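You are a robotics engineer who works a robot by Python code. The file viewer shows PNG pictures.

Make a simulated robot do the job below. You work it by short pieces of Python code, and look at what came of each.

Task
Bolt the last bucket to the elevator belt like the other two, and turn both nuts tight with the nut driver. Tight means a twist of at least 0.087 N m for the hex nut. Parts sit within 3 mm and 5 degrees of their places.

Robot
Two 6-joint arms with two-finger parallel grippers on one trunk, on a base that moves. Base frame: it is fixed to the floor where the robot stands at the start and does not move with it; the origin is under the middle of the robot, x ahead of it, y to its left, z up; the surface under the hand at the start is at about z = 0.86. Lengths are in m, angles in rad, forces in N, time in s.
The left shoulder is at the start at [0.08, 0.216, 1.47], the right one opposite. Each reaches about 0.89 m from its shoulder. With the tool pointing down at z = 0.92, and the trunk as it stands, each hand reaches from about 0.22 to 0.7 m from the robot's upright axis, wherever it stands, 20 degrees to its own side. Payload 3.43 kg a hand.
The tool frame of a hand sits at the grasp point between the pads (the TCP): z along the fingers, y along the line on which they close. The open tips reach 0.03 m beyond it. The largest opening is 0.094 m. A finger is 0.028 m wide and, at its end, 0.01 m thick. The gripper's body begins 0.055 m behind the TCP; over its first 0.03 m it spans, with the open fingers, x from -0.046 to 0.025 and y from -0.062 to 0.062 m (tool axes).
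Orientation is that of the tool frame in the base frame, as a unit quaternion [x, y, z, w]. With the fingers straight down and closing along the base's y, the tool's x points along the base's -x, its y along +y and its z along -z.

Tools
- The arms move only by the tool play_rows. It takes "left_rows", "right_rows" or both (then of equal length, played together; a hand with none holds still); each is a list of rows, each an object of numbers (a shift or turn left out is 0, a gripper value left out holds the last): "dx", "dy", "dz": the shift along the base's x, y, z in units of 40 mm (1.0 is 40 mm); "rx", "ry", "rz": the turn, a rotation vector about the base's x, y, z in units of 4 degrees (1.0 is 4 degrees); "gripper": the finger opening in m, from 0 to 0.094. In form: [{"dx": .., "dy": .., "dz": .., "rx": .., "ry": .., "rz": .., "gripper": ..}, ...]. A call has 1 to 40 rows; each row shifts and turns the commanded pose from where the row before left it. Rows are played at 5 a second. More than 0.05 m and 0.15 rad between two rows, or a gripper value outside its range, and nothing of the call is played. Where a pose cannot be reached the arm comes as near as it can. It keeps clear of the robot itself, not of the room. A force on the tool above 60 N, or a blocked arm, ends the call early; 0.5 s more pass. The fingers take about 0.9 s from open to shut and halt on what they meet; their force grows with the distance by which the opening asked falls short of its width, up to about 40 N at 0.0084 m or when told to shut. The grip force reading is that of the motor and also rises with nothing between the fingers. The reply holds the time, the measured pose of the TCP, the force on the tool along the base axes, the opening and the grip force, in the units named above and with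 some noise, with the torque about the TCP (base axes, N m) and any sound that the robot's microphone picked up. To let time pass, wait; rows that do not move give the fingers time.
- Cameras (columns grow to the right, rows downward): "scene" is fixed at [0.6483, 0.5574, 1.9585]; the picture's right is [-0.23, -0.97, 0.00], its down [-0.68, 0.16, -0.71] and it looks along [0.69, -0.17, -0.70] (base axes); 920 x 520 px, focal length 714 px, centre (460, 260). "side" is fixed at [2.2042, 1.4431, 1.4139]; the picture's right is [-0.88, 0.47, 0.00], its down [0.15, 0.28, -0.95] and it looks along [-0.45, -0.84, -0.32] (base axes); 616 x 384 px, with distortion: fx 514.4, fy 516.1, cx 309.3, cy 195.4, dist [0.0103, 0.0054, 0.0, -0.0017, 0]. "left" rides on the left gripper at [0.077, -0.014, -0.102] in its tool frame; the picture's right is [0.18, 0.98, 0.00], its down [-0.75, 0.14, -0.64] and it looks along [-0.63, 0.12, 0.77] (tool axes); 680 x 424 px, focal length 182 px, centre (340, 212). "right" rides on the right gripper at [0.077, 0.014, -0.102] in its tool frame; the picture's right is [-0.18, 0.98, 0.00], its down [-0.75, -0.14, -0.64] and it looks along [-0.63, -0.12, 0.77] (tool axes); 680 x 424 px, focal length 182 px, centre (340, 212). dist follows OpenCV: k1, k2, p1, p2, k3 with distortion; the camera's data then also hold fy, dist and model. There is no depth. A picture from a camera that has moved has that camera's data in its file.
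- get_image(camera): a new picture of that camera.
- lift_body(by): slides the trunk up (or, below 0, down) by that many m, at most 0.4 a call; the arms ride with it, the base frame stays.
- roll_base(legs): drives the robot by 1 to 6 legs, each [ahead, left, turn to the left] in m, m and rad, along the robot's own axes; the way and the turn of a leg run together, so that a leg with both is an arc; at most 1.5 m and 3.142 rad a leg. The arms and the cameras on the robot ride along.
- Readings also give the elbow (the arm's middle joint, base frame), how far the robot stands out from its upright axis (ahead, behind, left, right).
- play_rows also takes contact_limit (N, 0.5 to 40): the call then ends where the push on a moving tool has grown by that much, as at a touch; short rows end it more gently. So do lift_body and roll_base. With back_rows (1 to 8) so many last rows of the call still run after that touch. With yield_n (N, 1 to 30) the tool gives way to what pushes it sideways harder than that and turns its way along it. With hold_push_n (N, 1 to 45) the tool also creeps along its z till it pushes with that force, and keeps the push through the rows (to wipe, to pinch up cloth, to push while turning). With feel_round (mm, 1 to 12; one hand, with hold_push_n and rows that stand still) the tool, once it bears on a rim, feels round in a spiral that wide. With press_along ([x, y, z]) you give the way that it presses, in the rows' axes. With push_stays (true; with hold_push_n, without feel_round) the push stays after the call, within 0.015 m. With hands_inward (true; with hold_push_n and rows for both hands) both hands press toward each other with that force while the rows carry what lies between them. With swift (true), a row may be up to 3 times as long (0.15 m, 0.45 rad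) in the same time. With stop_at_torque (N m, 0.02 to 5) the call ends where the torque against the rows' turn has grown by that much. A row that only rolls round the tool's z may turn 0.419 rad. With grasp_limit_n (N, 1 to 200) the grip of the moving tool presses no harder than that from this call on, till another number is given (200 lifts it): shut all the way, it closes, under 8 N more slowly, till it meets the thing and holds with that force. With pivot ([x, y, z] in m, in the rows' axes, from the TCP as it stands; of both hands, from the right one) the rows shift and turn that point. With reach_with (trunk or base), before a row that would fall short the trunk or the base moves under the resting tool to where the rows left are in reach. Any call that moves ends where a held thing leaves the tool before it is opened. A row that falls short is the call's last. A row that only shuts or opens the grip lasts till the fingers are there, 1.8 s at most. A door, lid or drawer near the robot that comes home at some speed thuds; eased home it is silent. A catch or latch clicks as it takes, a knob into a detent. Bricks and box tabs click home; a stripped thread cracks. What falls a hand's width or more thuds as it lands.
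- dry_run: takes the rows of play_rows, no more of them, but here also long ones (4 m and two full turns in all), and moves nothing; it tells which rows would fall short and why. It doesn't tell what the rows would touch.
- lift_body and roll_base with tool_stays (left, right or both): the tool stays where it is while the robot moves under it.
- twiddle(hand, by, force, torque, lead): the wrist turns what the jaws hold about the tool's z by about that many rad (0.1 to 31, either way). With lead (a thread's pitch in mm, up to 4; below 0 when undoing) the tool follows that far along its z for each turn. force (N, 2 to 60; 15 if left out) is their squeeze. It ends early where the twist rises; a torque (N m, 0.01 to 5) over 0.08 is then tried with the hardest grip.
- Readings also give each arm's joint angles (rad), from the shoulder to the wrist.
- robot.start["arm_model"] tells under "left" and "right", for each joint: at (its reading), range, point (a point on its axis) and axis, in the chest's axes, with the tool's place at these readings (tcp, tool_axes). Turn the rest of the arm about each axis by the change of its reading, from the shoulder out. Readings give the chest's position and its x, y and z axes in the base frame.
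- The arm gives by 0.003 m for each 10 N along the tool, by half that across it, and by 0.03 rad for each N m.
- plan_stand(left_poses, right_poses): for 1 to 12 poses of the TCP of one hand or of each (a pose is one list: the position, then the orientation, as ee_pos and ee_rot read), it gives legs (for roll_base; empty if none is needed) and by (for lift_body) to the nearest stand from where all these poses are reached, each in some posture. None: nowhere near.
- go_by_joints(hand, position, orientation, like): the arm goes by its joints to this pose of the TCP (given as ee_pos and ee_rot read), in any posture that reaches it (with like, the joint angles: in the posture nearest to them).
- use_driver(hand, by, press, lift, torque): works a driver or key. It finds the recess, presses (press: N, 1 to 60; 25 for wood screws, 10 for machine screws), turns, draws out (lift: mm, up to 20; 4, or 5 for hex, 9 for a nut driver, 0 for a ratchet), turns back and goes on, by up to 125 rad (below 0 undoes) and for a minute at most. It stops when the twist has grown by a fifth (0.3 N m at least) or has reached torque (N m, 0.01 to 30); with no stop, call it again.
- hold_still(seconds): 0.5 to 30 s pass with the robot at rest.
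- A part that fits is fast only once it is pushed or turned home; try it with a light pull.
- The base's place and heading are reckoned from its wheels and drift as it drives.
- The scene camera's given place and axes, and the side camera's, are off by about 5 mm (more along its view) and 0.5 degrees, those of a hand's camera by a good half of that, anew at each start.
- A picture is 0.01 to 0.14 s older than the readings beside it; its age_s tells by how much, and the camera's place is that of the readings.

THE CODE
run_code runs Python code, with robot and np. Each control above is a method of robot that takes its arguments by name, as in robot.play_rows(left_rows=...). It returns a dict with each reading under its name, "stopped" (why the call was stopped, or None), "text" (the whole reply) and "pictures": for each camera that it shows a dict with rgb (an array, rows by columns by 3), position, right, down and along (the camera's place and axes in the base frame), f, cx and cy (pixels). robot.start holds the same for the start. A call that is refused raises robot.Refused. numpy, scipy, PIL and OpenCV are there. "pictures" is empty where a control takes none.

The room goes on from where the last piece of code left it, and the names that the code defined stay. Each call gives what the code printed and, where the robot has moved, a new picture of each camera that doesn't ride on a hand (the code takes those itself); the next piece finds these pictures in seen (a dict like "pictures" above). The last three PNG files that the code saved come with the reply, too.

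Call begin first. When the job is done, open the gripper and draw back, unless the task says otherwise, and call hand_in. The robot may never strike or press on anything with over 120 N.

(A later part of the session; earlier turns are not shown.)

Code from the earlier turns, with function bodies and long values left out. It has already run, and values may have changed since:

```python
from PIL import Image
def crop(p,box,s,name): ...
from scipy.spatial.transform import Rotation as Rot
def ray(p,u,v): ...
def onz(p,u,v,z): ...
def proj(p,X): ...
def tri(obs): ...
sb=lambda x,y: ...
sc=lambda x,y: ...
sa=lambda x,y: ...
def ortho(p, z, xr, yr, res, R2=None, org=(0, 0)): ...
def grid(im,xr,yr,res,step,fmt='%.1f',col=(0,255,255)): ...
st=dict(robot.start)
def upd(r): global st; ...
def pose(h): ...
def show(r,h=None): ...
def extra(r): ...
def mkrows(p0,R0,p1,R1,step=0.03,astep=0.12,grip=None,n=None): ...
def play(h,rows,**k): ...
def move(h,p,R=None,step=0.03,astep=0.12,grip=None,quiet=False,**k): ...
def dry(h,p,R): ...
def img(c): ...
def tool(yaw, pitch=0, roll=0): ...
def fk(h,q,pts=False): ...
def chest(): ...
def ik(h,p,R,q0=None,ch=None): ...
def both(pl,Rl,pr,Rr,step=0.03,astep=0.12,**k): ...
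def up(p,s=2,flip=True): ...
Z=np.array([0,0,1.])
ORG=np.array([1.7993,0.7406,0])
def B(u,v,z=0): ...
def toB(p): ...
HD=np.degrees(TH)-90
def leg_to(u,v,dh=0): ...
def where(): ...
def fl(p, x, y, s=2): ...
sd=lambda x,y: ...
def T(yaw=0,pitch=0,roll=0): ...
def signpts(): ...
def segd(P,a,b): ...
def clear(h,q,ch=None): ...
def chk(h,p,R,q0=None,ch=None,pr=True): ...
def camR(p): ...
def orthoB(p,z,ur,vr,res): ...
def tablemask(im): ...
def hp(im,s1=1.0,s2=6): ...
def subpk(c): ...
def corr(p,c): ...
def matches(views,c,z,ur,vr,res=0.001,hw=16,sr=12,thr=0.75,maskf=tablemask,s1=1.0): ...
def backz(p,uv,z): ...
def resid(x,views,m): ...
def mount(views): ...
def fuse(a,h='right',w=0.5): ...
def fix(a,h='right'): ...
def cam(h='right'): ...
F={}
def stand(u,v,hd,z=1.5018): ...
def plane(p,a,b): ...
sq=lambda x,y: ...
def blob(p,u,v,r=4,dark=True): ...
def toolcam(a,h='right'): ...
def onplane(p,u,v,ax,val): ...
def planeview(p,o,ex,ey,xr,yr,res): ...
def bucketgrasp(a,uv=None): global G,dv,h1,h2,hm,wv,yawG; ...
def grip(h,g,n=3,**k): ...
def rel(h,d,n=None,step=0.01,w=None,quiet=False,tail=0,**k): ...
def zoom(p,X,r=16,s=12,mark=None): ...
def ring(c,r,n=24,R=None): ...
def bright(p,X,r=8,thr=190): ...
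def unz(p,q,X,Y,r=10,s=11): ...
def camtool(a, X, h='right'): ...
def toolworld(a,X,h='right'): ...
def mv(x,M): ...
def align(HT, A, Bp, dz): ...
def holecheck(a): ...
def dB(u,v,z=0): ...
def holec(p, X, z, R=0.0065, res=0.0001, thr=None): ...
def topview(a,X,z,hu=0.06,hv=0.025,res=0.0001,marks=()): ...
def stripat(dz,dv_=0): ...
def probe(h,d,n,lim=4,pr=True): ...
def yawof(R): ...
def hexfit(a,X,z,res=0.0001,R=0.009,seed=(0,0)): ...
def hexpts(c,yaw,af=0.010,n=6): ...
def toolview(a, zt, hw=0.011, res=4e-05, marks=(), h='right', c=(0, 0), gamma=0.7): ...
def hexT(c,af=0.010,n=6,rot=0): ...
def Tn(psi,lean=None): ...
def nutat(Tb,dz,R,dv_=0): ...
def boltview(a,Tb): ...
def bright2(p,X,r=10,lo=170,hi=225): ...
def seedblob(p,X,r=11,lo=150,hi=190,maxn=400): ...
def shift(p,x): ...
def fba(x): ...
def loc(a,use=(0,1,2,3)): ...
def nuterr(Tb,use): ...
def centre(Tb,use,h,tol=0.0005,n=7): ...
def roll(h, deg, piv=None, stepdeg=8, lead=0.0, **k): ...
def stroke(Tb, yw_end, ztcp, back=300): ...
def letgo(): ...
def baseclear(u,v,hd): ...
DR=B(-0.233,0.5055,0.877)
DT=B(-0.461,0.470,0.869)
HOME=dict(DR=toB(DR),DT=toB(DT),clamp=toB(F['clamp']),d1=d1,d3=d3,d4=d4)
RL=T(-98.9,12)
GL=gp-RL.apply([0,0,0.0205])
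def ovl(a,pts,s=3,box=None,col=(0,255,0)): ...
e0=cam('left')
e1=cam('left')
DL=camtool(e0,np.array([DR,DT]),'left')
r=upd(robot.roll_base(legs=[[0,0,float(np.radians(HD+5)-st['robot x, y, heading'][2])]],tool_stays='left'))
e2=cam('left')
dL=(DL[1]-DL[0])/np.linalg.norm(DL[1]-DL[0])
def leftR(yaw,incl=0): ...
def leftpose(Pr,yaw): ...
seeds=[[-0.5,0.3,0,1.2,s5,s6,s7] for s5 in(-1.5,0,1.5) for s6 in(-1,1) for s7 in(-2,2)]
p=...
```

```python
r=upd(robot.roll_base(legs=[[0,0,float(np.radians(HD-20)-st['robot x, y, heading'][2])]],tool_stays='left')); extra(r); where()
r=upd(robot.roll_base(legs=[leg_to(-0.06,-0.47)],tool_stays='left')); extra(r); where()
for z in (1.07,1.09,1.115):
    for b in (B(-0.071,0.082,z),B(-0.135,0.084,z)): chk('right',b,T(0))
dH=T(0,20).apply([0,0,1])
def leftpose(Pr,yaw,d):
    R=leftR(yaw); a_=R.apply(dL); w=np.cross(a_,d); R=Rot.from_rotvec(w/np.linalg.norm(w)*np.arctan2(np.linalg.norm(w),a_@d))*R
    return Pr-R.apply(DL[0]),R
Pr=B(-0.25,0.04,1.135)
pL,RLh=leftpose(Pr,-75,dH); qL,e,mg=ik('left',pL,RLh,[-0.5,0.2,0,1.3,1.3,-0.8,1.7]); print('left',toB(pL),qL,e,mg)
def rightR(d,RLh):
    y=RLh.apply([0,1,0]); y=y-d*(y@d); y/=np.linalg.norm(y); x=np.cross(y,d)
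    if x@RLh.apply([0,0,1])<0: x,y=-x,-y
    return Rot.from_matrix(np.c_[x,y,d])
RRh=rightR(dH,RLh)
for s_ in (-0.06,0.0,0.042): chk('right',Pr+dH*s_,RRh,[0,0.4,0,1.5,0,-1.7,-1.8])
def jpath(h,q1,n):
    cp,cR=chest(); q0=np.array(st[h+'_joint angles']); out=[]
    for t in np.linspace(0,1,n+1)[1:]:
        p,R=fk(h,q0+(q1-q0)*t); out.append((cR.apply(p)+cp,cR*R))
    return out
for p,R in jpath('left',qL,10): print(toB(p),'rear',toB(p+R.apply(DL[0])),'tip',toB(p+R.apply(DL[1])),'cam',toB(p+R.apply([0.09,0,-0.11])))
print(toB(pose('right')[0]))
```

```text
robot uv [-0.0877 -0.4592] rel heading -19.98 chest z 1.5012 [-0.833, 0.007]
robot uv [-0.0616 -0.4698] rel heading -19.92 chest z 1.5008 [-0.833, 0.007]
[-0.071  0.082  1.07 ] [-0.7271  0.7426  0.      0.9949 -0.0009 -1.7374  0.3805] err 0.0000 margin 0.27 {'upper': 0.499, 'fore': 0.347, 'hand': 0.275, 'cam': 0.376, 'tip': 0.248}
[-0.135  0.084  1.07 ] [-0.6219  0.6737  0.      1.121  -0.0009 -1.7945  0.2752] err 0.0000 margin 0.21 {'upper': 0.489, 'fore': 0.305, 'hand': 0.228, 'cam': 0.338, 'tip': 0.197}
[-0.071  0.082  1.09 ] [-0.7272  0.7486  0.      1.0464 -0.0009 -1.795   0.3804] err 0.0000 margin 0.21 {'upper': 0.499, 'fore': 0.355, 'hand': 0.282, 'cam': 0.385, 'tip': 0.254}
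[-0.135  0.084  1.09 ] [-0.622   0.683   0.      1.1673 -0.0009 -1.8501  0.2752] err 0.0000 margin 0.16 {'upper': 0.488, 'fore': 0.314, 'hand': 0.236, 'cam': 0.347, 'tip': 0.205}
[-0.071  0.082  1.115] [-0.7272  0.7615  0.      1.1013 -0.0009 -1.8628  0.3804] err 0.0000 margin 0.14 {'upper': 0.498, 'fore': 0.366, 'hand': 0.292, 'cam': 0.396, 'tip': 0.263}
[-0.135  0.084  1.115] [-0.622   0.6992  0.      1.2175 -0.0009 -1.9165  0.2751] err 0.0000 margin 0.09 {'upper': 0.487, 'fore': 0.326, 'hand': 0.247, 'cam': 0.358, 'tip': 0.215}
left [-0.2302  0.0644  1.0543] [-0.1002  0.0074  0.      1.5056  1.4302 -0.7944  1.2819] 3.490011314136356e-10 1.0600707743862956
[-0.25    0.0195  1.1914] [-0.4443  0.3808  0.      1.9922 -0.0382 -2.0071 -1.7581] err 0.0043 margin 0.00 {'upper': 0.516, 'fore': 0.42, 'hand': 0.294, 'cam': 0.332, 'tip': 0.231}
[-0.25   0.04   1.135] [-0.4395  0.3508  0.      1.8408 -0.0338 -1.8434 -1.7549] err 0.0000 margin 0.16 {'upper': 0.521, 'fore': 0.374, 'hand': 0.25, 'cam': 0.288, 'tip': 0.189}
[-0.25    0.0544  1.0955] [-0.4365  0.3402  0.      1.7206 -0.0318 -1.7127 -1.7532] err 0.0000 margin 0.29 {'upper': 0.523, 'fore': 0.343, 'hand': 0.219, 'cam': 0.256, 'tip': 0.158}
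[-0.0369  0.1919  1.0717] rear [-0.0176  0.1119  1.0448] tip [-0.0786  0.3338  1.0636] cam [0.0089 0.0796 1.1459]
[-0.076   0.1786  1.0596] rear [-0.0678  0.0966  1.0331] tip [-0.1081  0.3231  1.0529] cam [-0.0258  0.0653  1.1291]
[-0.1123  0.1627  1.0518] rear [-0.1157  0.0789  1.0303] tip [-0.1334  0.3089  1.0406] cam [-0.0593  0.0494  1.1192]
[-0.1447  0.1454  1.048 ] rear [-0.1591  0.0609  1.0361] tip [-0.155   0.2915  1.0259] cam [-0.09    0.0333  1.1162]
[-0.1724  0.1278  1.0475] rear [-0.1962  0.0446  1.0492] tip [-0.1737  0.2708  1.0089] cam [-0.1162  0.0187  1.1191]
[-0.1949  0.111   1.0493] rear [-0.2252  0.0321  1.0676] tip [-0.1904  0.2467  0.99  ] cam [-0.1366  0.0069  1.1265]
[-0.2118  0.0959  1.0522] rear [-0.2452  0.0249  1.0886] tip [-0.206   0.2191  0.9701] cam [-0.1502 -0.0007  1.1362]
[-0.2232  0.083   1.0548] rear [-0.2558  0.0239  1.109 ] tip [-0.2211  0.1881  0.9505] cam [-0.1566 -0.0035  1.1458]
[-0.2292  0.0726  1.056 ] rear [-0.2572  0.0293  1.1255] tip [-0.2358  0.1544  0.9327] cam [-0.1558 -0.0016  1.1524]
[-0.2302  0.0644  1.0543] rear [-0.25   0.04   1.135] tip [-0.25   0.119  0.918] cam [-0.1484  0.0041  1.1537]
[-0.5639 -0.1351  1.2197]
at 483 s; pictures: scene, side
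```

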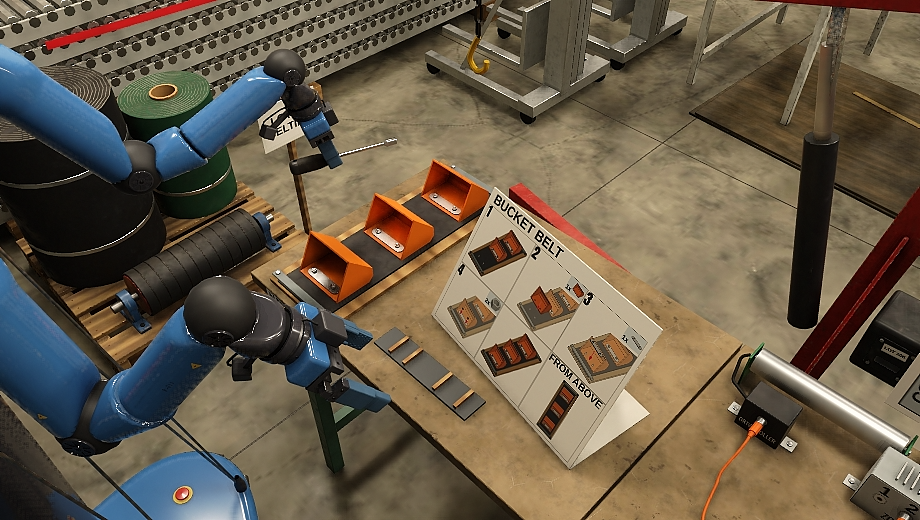

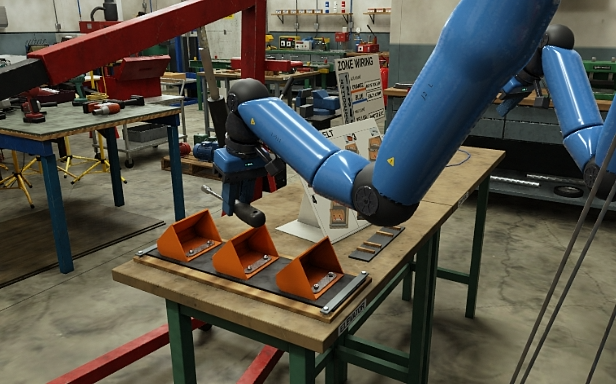

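```python
def follow(h,poses,**k):
    rows=[]; p0,R0=pose(h)
    for p,R in poses: rows+=mkrows(p0,R0,p,R,0.02,0.07); p0,R0=p,R
    r=play(h,rows,**k); show(r,h); extra(r); return r
dH=T(0,25).apply([0,0,1]); Pr=B(-0.255,0.035,1.135)
pL,RLh=leftpose(Pr,-75,dH); qL,e,mg=ik('left',pL,RLh,qL); print(qL,e,mg)
path=jpath('left',qL,20); path=[(p+Z*0.07*min(1,(i+1)/5),R) for i,(p,R) in enumerate(path)]
print('min tip z',min((p+R.apply(DL[1]))[2] for p,R in path))
follow('left',path); move('left',pL,RLh,step=0.012)
RRh=rightR(dH,RLh)
def drvworld():
    p,R=pose('left'); return p+R.apply(DL)
print(toB(drvworld()))
pv1=(Pr-dH*0.07,RRh); chk('right',*pv1,[0,0.4,0,1.5,0,-1.7,-1.8])
e3=cam('left'); Image.fromarray(np.hstack([up(q,3)[450:1272,700:1300] for q in (e1,e3)])).save('a.png')
```

```text
[-0.1133  0.0144  0.      1.4868  1.4815 -0.7685  1.1572] 1.066622322647391e-08 1.0788655209647293
min tip z 0.9957464129705297
t 491.8 stopped None
  left [1.6354 0.5618 1.1246] [-0.171  0.725 -0.412 -0.525] F [0.4, 0.3, -1.5] T [0.0, 0.01, 0.0] op 0.0265 gf 39.9 q [-0.112, -0.002, 0.0, 1.717, 1.274, -0.808, 1.447]
  >> left joints allow a turn about the tool's z of: [4.363, -1.571]
t 494.0 stopped None
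  left [1.6319 0.5591 1.0585] [-0.172  0.727 -0.407 -0.525] F [-0.6, -0.4, -0.8] T [0.01, 0.01, 0.0] op 0.0265 gf 39.9 q [-0.12, 0.017, 0.0, 1.487, 1.47, -0.761, 1.169]
  >> left joints allow a turn about the tool's z of: [4.189, -1.745]
[[-0.2577  0.0358  1.1368]
 [-0.257   0.1326  0.9272]]
[-0.255   0.0054  1.1984] [-0.4364  0.3231  0.      2.0919 -0.0415 -1.98   -1.768 ] err 0.0000 margin 0.03 {'upper': 0.529, 'fore': 0.445, 'hand': 0.313, 'cam': 0.355, 'tip': 0.245}
at 494 s; pictures: scene, side, a.png
```

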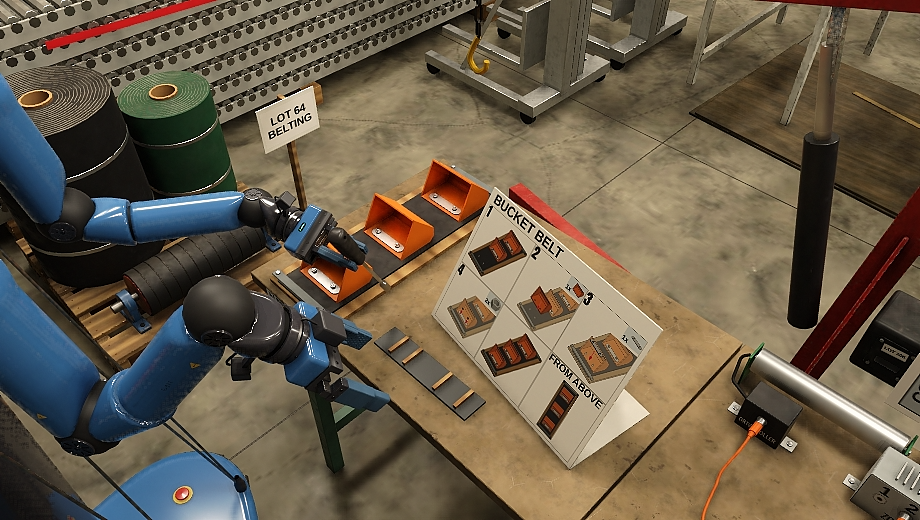

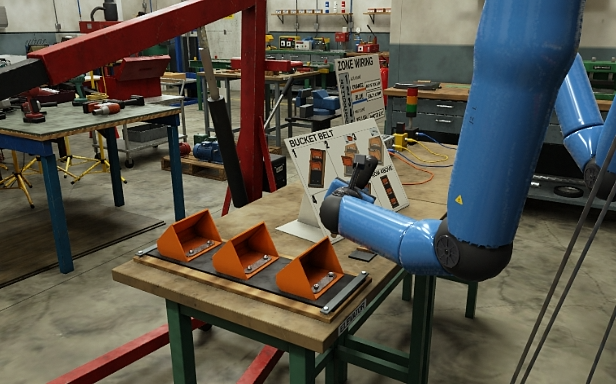

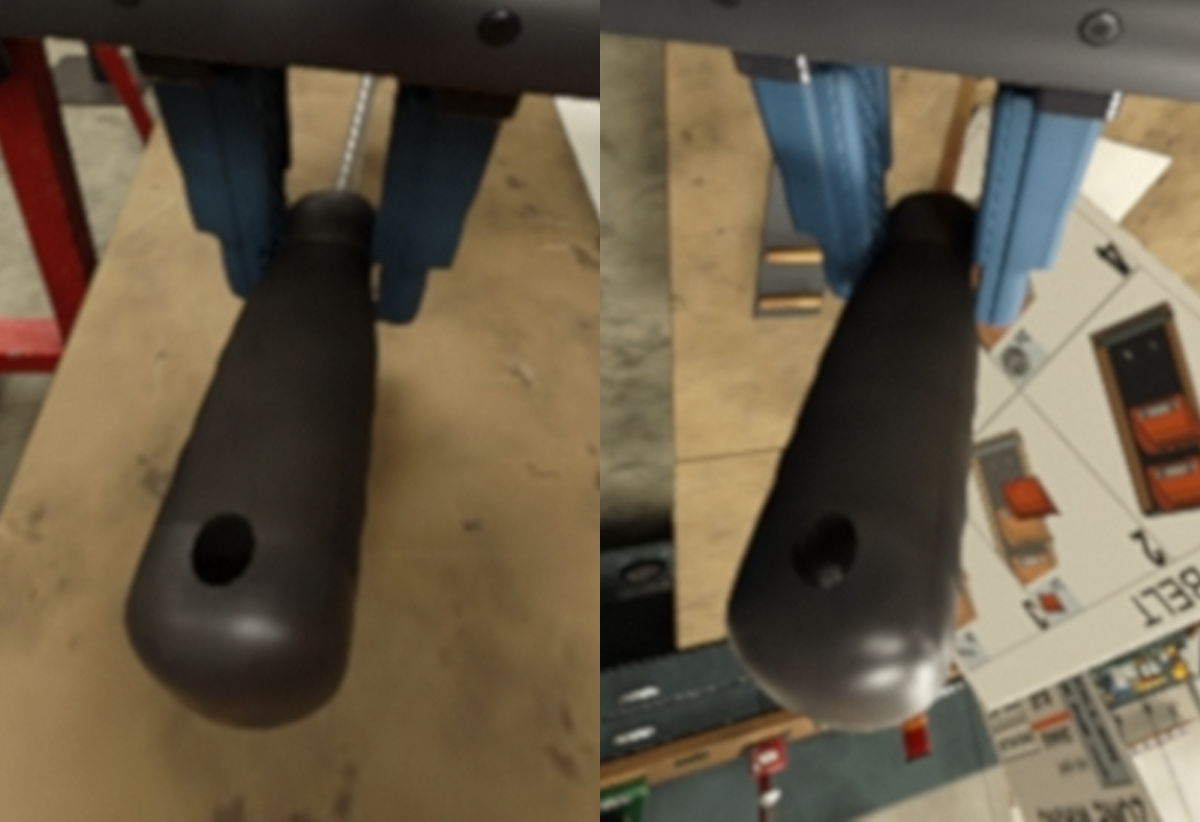

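```python
hv=[]
vp=[(B(-0.32,-0.05,1.09),T(0,50)),(B(-0.39,0.04,1.08),T(80,50))]
for p,R in vp: chk('right',p,R)
for p,R in vp:
    r=move('right',p,R,step=0.02,astep=0.1); hv.append(cam())
W=drvworld(); axp=W[0]+np.outer(np.linspace(0,1,47),W[1]-W[0])
Image.fromarray(np.hstack([ovl(q,axp,4,(260,150,440,424)) for q in hv])).save('a.png')
```

```text
[-0.32 -0.05  1.09] [-0.2322 -0.2299  0.      2.1687  0.0996 -1.0714 -0.1215] err 0.0000 margin 0.40 {'upper': 0.689, 'fore': 0.462, 'hand': 0.306, 'cam': 0.394, 'tip': 0.223}
[-0.39  0.04  1.08] [ 0.1404  0.563   0.      1.1084  0.8692 -1.8741 -1.6965] err 0.0000 margin 0.13 {'upper': 0.492, 'fore': 0.235, 'hand': 0.174, 'cam': 0.19, 'tip': 0.15}
t 497.6 stopped None
  right [1.4998 0.6175 1.0897] [ 0.441  0.791 -0.207  0.37 ] F [0.0, 0.4, -0.2] T [0.01, -0.02, -0.03] op 0.0934 gf 0.1 q [-0.234, -0.237, 0.0, 2.175, 0.098, -1.068, -0.122]
  >> right joints allow a turn about the tool's z of: [3.142, -2.793]
t 500.9 stopped None
  right [1.4879 0.5015 1.0815] [-0.171  0.891  0.081  0.414] F [0.1, 0.1, 0.0] T [0.01, 0.01, 0.02] op 0.0934 gf 0.0 q [0.14, 0.564, 0.0, 1.117, 0.869, -1.881, -1.689]
  >> right joints allow a turn about the tool's z of: [4.538, -1.222]
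at 501 s; pictures: scene, side, a.png
```

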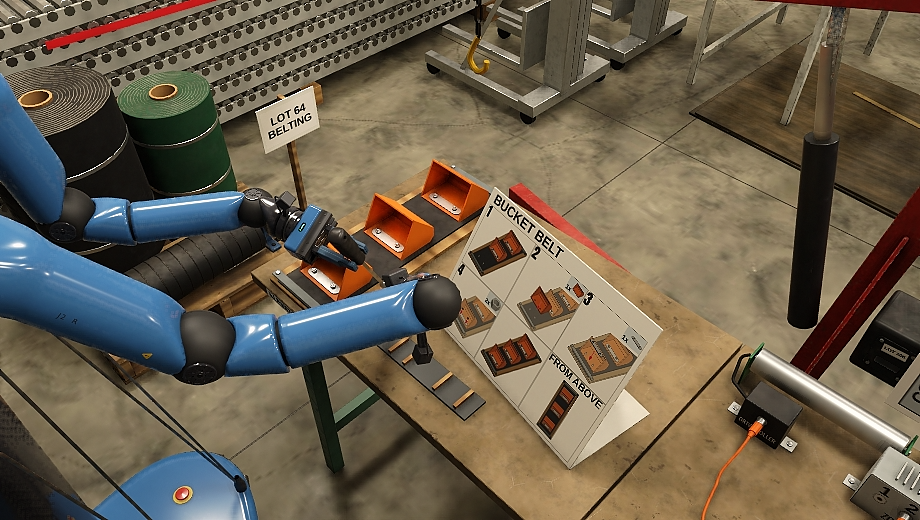

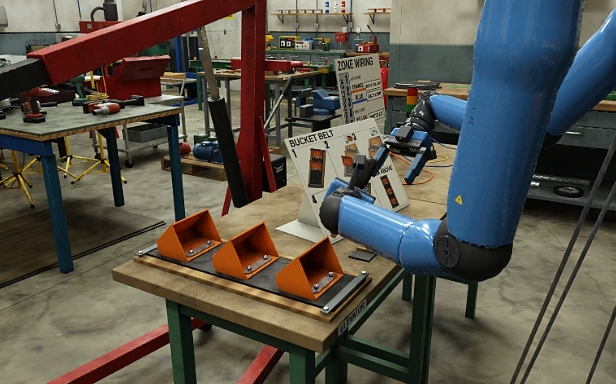

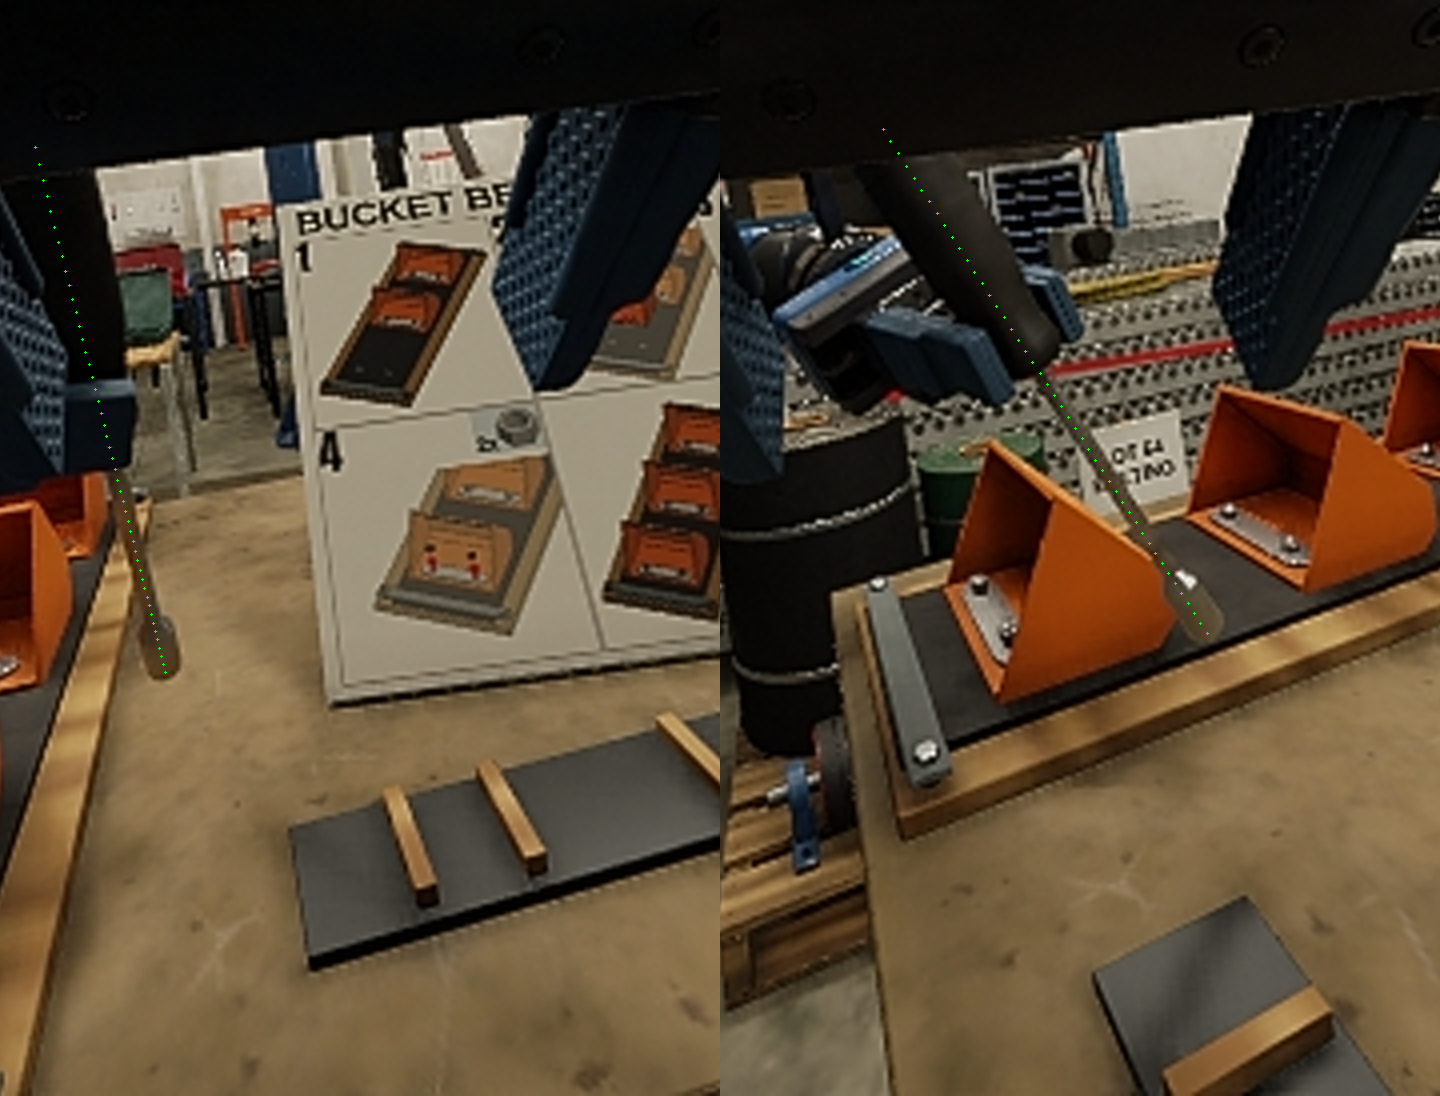

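```python
def axisview(a,P0,P1,res=0.0002,hw=0.025,gamma=0.6,s0=-0.015,s1=0.245):
    d=(P1-P0)/np.linalg.norm(P1-P0); n=np.cross(d,(P0+P1)/2-a['position']); n/=np.linalg.norm(n)
    im=planeview(a,P0,d,n,(s0,s1),(-hw,hw),res); im=(255*(im/255.)**gamma).astype(np.uint8)
    return grid(im,(s0*1000,s1*1000),(-hw*1000,hw*1000),res*1000,10,'%.0f'),n
hv=[]
vp=[(B(-0.375,0.05,1.115),T(85,62)),(B(-0.33,0.0,1.125),T(45,60)),(B(-0.27,-0.06,1.12),T(0,62))]
for p,R in vp: chk('right',p,R)
for p,R in vp:
    r=move('right',p,R,step=0.02,astep=0.1,quiet=True); hv.append(cam())
av=[axisview(q,*W) for q in hv]; print([toB(ORG+n) for _,n in av])
Image.fromarray(np.vstack([i for i,_ in av])).save('a.png')
```

```text
[-0.375  0.05   1.115] [ 0.1396  0.6541  0.      0.9475  1.0576 -1.936  -1.7375] err 0.0000 margin 0.07 {'upper': 0.482, 'fore': 0.215, 'hand': 0.176, 'cam': 0.178, 'tip': 0.166}
[-0.33   0.     1.125] [ 0.1038  0.096   0.      1.8477  0.9626 -1.4876 -1.0812] err 0.0000 margin 0.52 {'upper': 0.585, 'fore': 0.375, 'hand': 0.261, 'cam': 0.308, 'tip': 0.205}
[-0.27 -0.06  1.12] [-0.4334 -0.3354  0.      2.2341 -0.105  -0.8209  0.1127] err 0.0000 margin 0.33 {'upper': 0.724, 'fore': 0.496, 'hand': 0.337, 'cam': 0.409, 'tip': 0.253}
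[array([-0.0898,  0.9042,  0.4176]), array([-0.6444,  0.695 ,  0.3191]), array([-1.   ,  0.005, -0.001])]
at 506 s; pictures: scene, side, a.png
```

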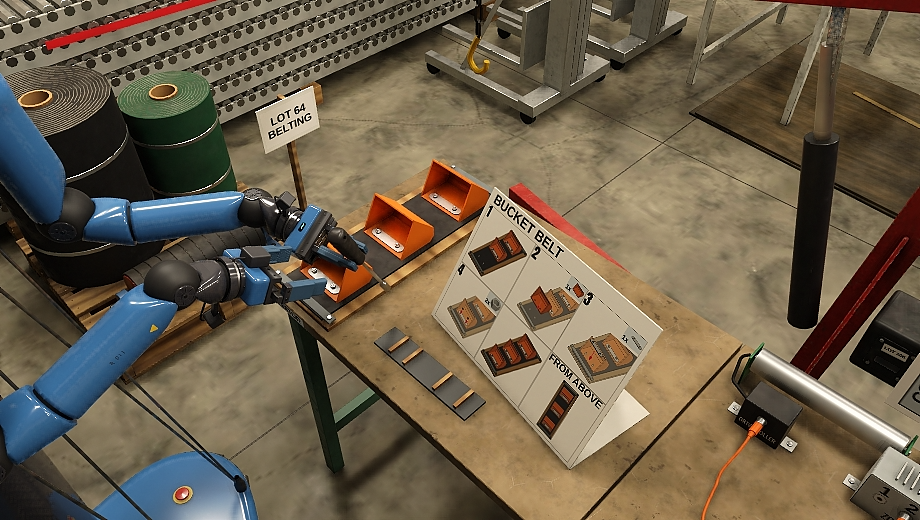

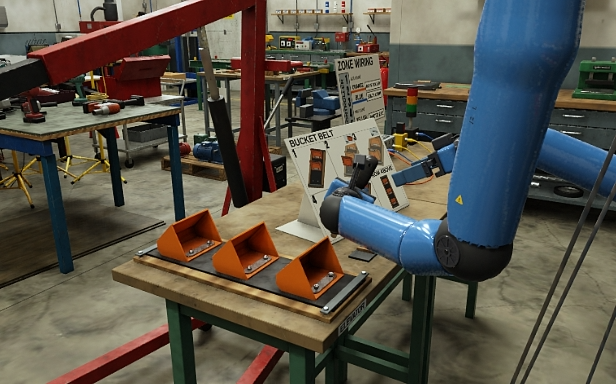

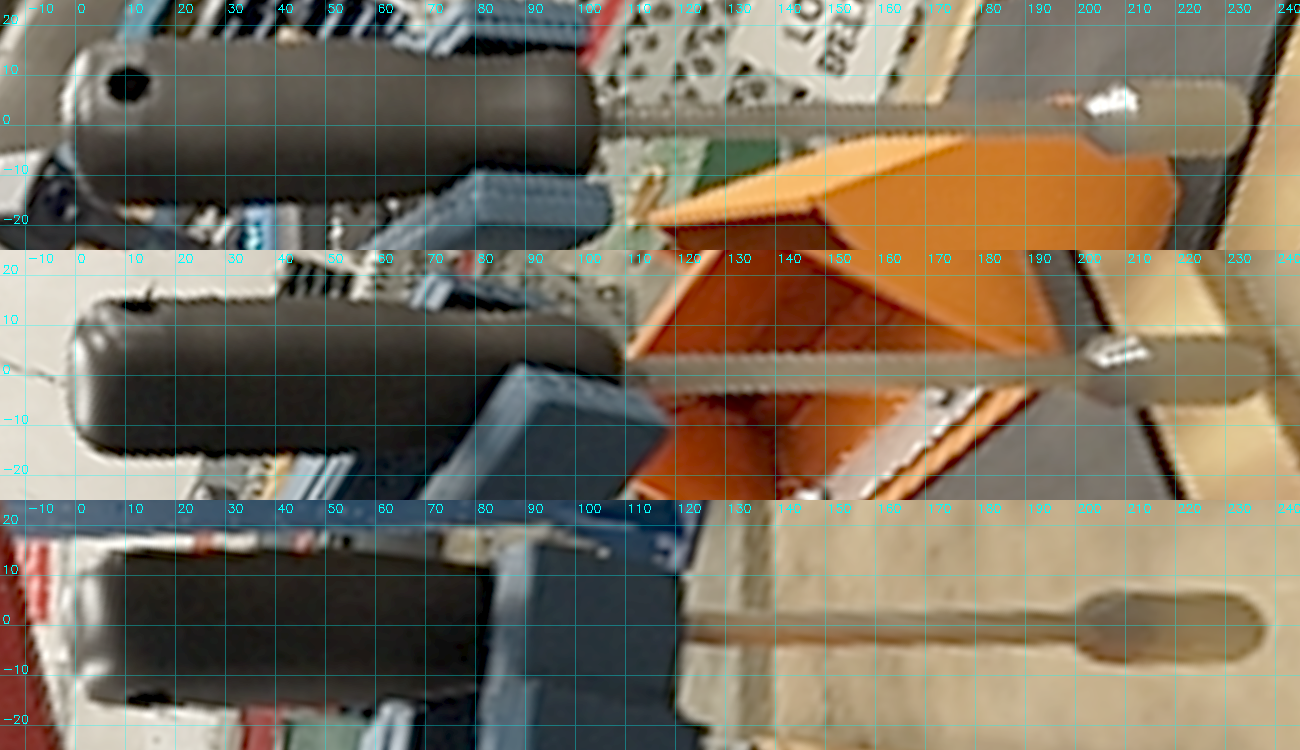

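```python
n1,n3=av[0][1],av[2][1]; d0=(W[1]-W[0])/np.linalg.norm(W[1]-W[0])
Wd=np.array([W[0]+0.0003*n1-0.0006*n3-0.001*d0,W[1]+0.0013*n1-0.0003*n3-0.0015*d0]); dH=(Wd[1]-Wd[0])/np.linalg.norm(Wd[1]-Wd[0]); print(np.linalg.norm(Wd[1]-Wd[0]))
RRh=rightR(dH,pose('left')[1])
move('right',B(-0.31,-0.05,1.19),T(0,45),quiet=True)
q,e,mg,c=chk('right',Wd[0]-dH*0.06,RRh,[0,0.4,0,1.5,0,-1.7,-1.8])
path=jpath('right',q,10)
for p,R in path: print(toB(p),'cam',toB(p+R.apply([0.09,0,-0.11])),'tips',toB(p+R.apply([0,0.03,0.03])),toB(p+R.apply([0,-0.03,0.03])))
print(toB(Wd),'left cam',toB(pose('left')[0]+pose('left')[1].apply([0.09,0,-0.11])))
```

```text
0.230388282116629
[-0.257   0.0102  1.1921] [-0.4328  0.3217  0.      2.0765 -0.0384 -1.9614 -1.7689] err 0.0000 margin 0.05 {'upper': 0.527, 'fore': 0.437, 'hand': 0.305, 'cam': 0.347, 'tip': 0.238}
[-0.3063 -0.0424  1.1862] cam [-0.3228 -0.1821  1.2064] tips [-0.2766 -0.026   1.1607] [-0.3357 -0.018   1.1677]
[-0.3017 -0.0353  1.1841] cam [-0.3344 -0.1707  1.212 ] tips [-0.2734 -0.0238  1.1546] [-0.3295 -0.0074  1.1683]
[-0.2968 -0.0284  1.1827] cam [-0.3447 -0.157   1.2197] tips [-0.2709 -0.0219  1.1498] [-0.3222  0.0027  1.169 ]
[-0.2918 -0.0219  1.182 ] cam [-0.353  -0.1411  1.2293] tips [-0.2691 -0.02    1.1462] [-0.3138  0.0123  1.1699]
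[-0.2865 -0.0156  1.182 ] cam [-0.359  -0.1231  1.2402] tips [-0.2679 -0.0181  1.144 ] [-0.3045  0.0212  1.1708]
[-0.281  -0.0097  1.1827] cam [-0.3623 -0.1034  1.252 ] tips [-0.267  -0.0159  1.1431] [-0.2943  0.0291  1.1719]
[-0.2753 -0.0042  1.184 ] cam [-0.3626 -0.0823  1.2645] tips [-0.2665 -0.0134  1.1435] [-0.2836  0.036   1.173 ]
[-0.2694  0.001   1.186 ] cam [-0.3597 -0.0602  1.2771] tips [-0.266  -0.0106  1.1453] [-0.2723  0.0417  1.1742]
[-0.2633  0.0058  1.1887] cam [-0.3535 -0.0377  1.2895] tips [-0.2655 -0.0072  1.1484] [-0.2608  0.0461  1.1756]
[-0.257   0.0102  1.1921] cam [-0.3441 -0.0152  1.3015] tips [-0.2647 -0.0033  1.1526] [-0.2492  0.0492  1.1772]
[[-0.2569  0.0357  1.1377]
 [-0.2566  0.1332  0.929 ]] left cam [-0.157  -0.0017  1.1519]
at 507 s; pictures: scene, side
```

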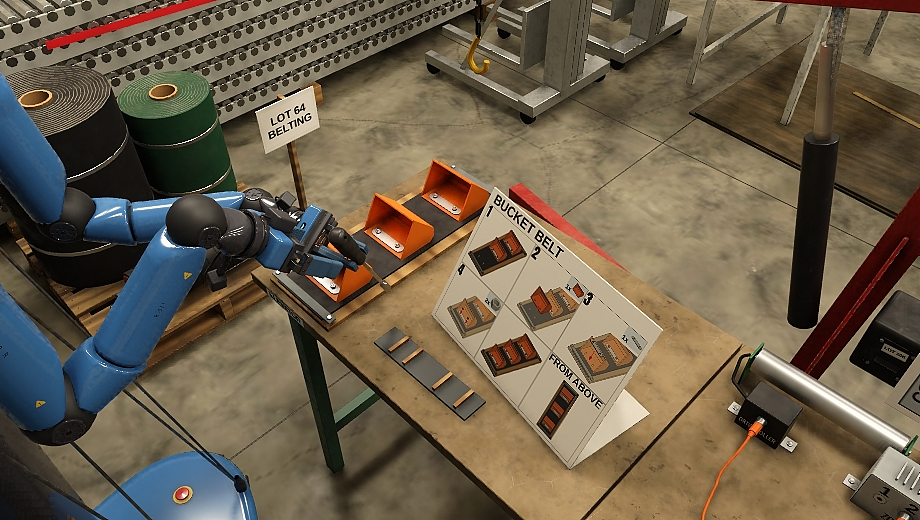

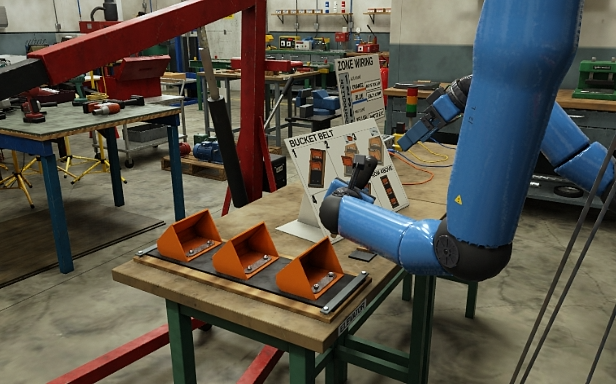

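```python
grip('right',0.052,1)
follow('right',path)
move('right',Wd[0]-dH*0.035,RRh,step=0.008,contact_limit=4)
a=cam(); print('axis in right tool frame',camtool(a,Wd)*1000)
Image.fromarray(ovl(a,Wd[0]+np.outer(np.linspace(0,1,47),Wd[1]-Wd[0]),6,(260,170,420,340))).save('a.png')
Image.fromarray(up(cam('left'))).save('b.png')
```

```text
t 509.4 stopped None
  right [1.509  0.6206 1.1908] [ 0.452  0.806 -0.185  0.333] F [-0.1, 0.3, -0.6] T [-0.03, 0.01, 0.01] op 0.0525 gf 0.0 q [-0.272, -0.04, 0.0, 2.393, 0.052, -1.571, -0.047]
  >> right joints allow a turn about the tool's z of: [2.967, -2.967]
t 515.9 stopped None
  right [1.5866 0.5947 1.1899] [-0.385  0.897 -0.214  0.033] F [0.2, -1.2, 0.1] T [-0.01, -0.01, 0.02] op 0.0525 gf 0.1 q [-0.431, 0.323, 0.0, 2.065, -0.037, -1.951, -1.768]
  >> right joints allow a turn about the tool's z of: [4.712, -1.222]
t 517.2 stopped None
  right [1.5911 0.5901 1.1703] [-0.385  0.897 -0.214  0.033] F [-0.1, -0.7, 0.7] T [-0.02, -0.01, 0.02] op 0.0525 gf 0.1 q [-0.429, 0.304, 0.0, 2.016, -0.035, -1.885, -1.766]
  >> right joints allow a turn about the tool's z of: [4.712, -1.222]
axis in right tool frame [[  0.9332  -1.0971  35.9673]
 [  1.1825  -1.4699 266.3551]]
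at 517 s; pictures: scene, side, a.png, b.png
```

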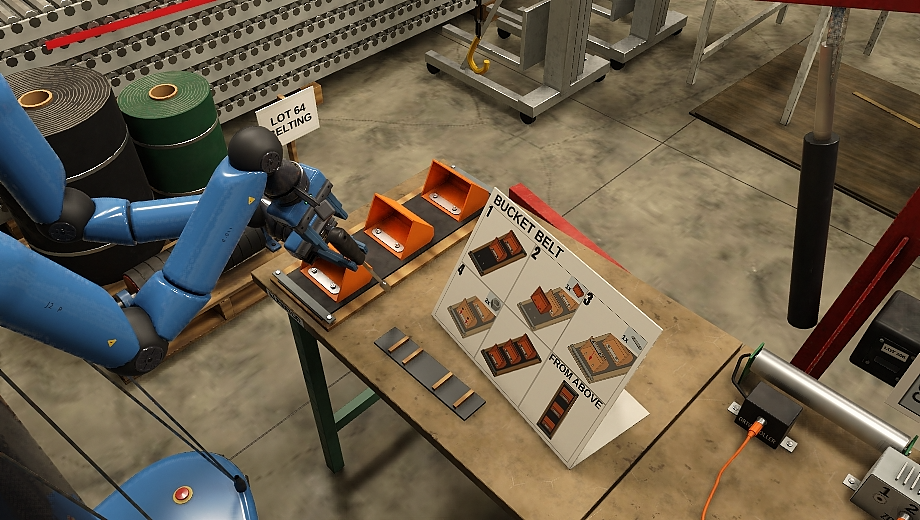

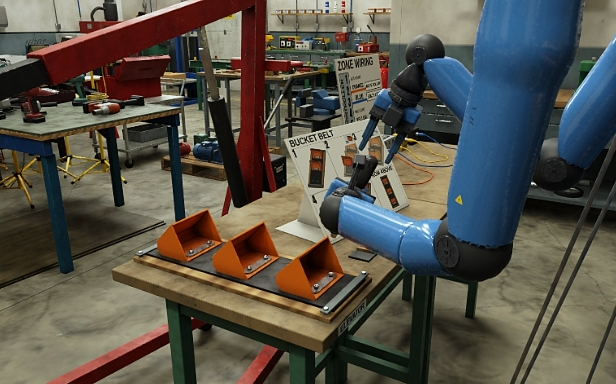

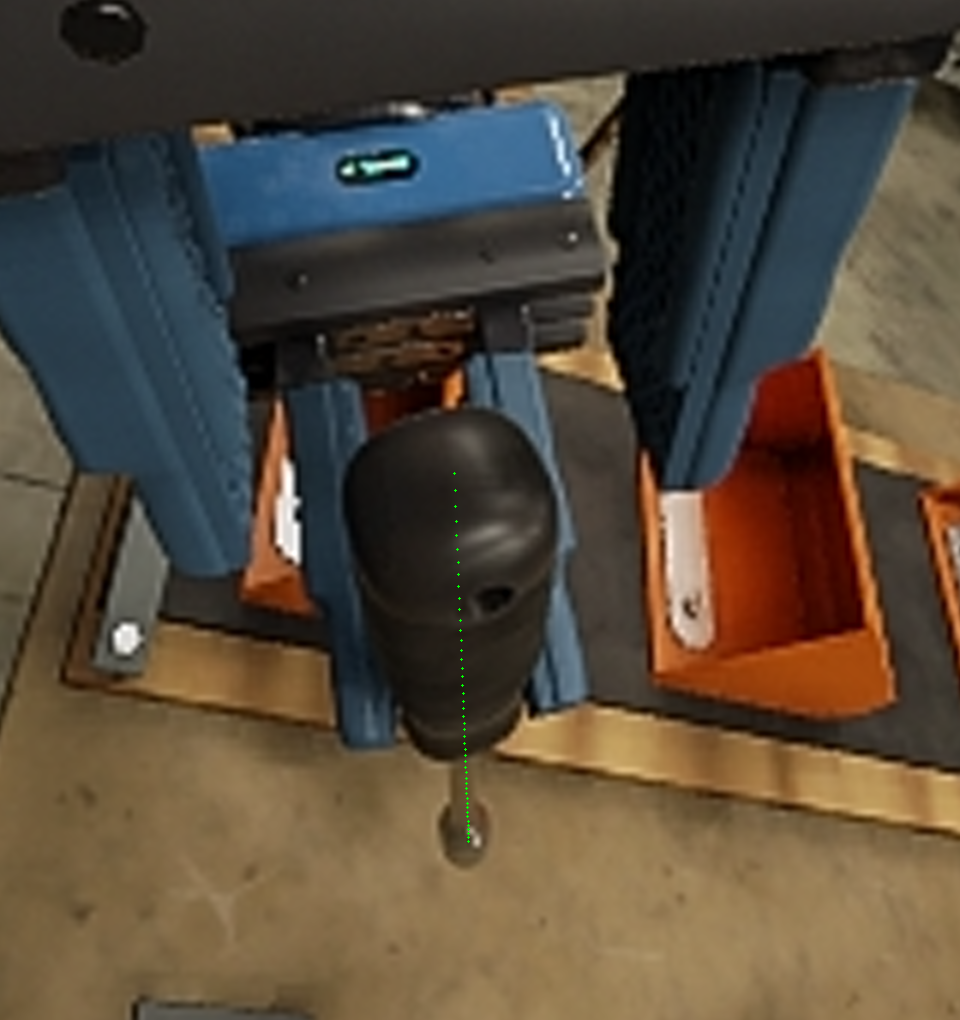

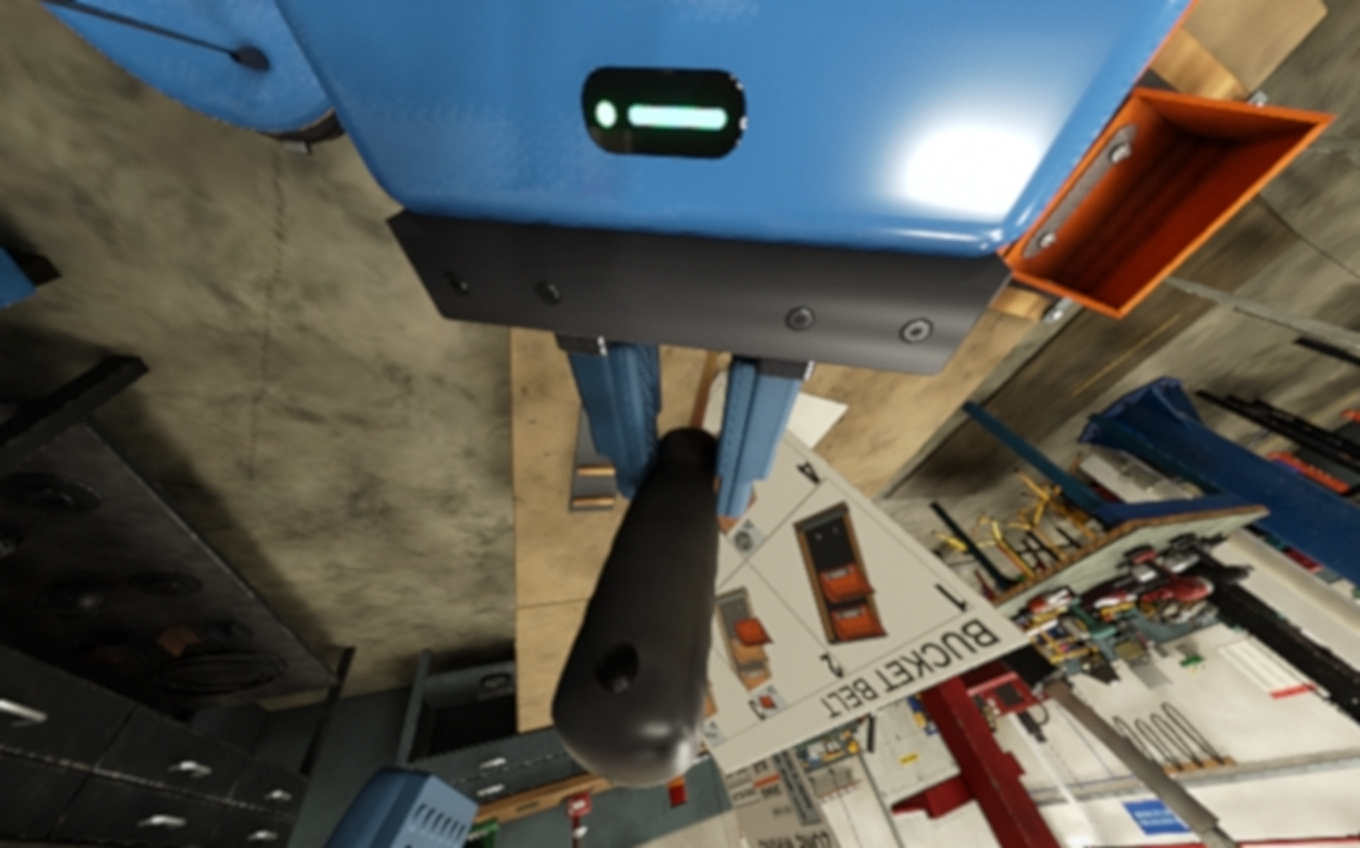

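```python
o,d=ray(a,680-(260+492/6),424-(170+598/6))
ts=np.linspace(0.1,0.25,1500); Pp=o+ts[:,None]*d; rr=np.linalg.norm(np.cross(Pp-Wd[0],dH),axis=1); Xh=Pp[np.argmax(rr<0.0148)]
hv_=camtool(a,Xh)[0]-camtool(a,Wd[0])[0]; ang=np.degrees(np.arctan2(hv_[1],hv_[0])); print(hv_*1000,ang)
hl=camtool(e0,F['hole'],'left')[0]-DL[0]; hl-=dL*(hl@dL); print('by left views',np.degrees(np.arcsin(hl[1]/np.linalg.norm(hl))))
RR2=RRh*Rot.from_euler('z',-17,degrees=True); chk('right',Wd[0]+dH*0.039,RR2)
move('right',Wd[0]-dH*0.033,RR2,step=0.008,quiet=True)
a=cam(); im1=ovl(a,Wd[0]+np.outer(np.linspace(0,1,47),Wd[1]-Wd[0]),5,(270,170,410,340))
r=move('right',Wd[0]+dH*0.030,RR2,step=0.005,contact_limit=4)
a=cam(); print(camtool(a,Wd)*1000)
Image.fromarray(np.hstack([im1,ovl(a,Wd[0]+np.outer(np.linspace(0,1,47),Wd[1]-Wd[0]),5,(270,170,410,340))])).save('a.png'); Image.fromarray(up(cam('left'),3)[450:1272,500:1500]).save('b.png')
```

```text
[14.5309 -2.8125 11.7525] -10.954262134087791
by left views 15.191396838258
[-0.2569  0.0522  1.1024] [-0.4214  0.2917  0.      1.7901 -0.0305 -1.6455 -2.0633] err 0.0000 margin 0.36 {'upper': 0.534, 'fore': 0.357, 'hand': 0.226, 'cam': 0.255, 'tip': 0.159}
t 521.2 stopped None
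  right [1.6065 0.5626 1.1103] [-0.515  0.829 -0.218 -0.002] F [-0.3, 0.2, -0.5] T [-0.01, -0.01, -0.03] op 0.0525 gf 0.1 q [-0.424, 0.291, 0.0, 1.819, -0.035, -1.67, -2.065]
  >> right joints allow a turn about the tool's z of: [5.061, -0.873]
[[ -1.0049   1.5779 -30.7078]
 [ -2.0106   1.6957 199.6783]]
at 521 s; pictures: scene, side, a.png, b.png
```

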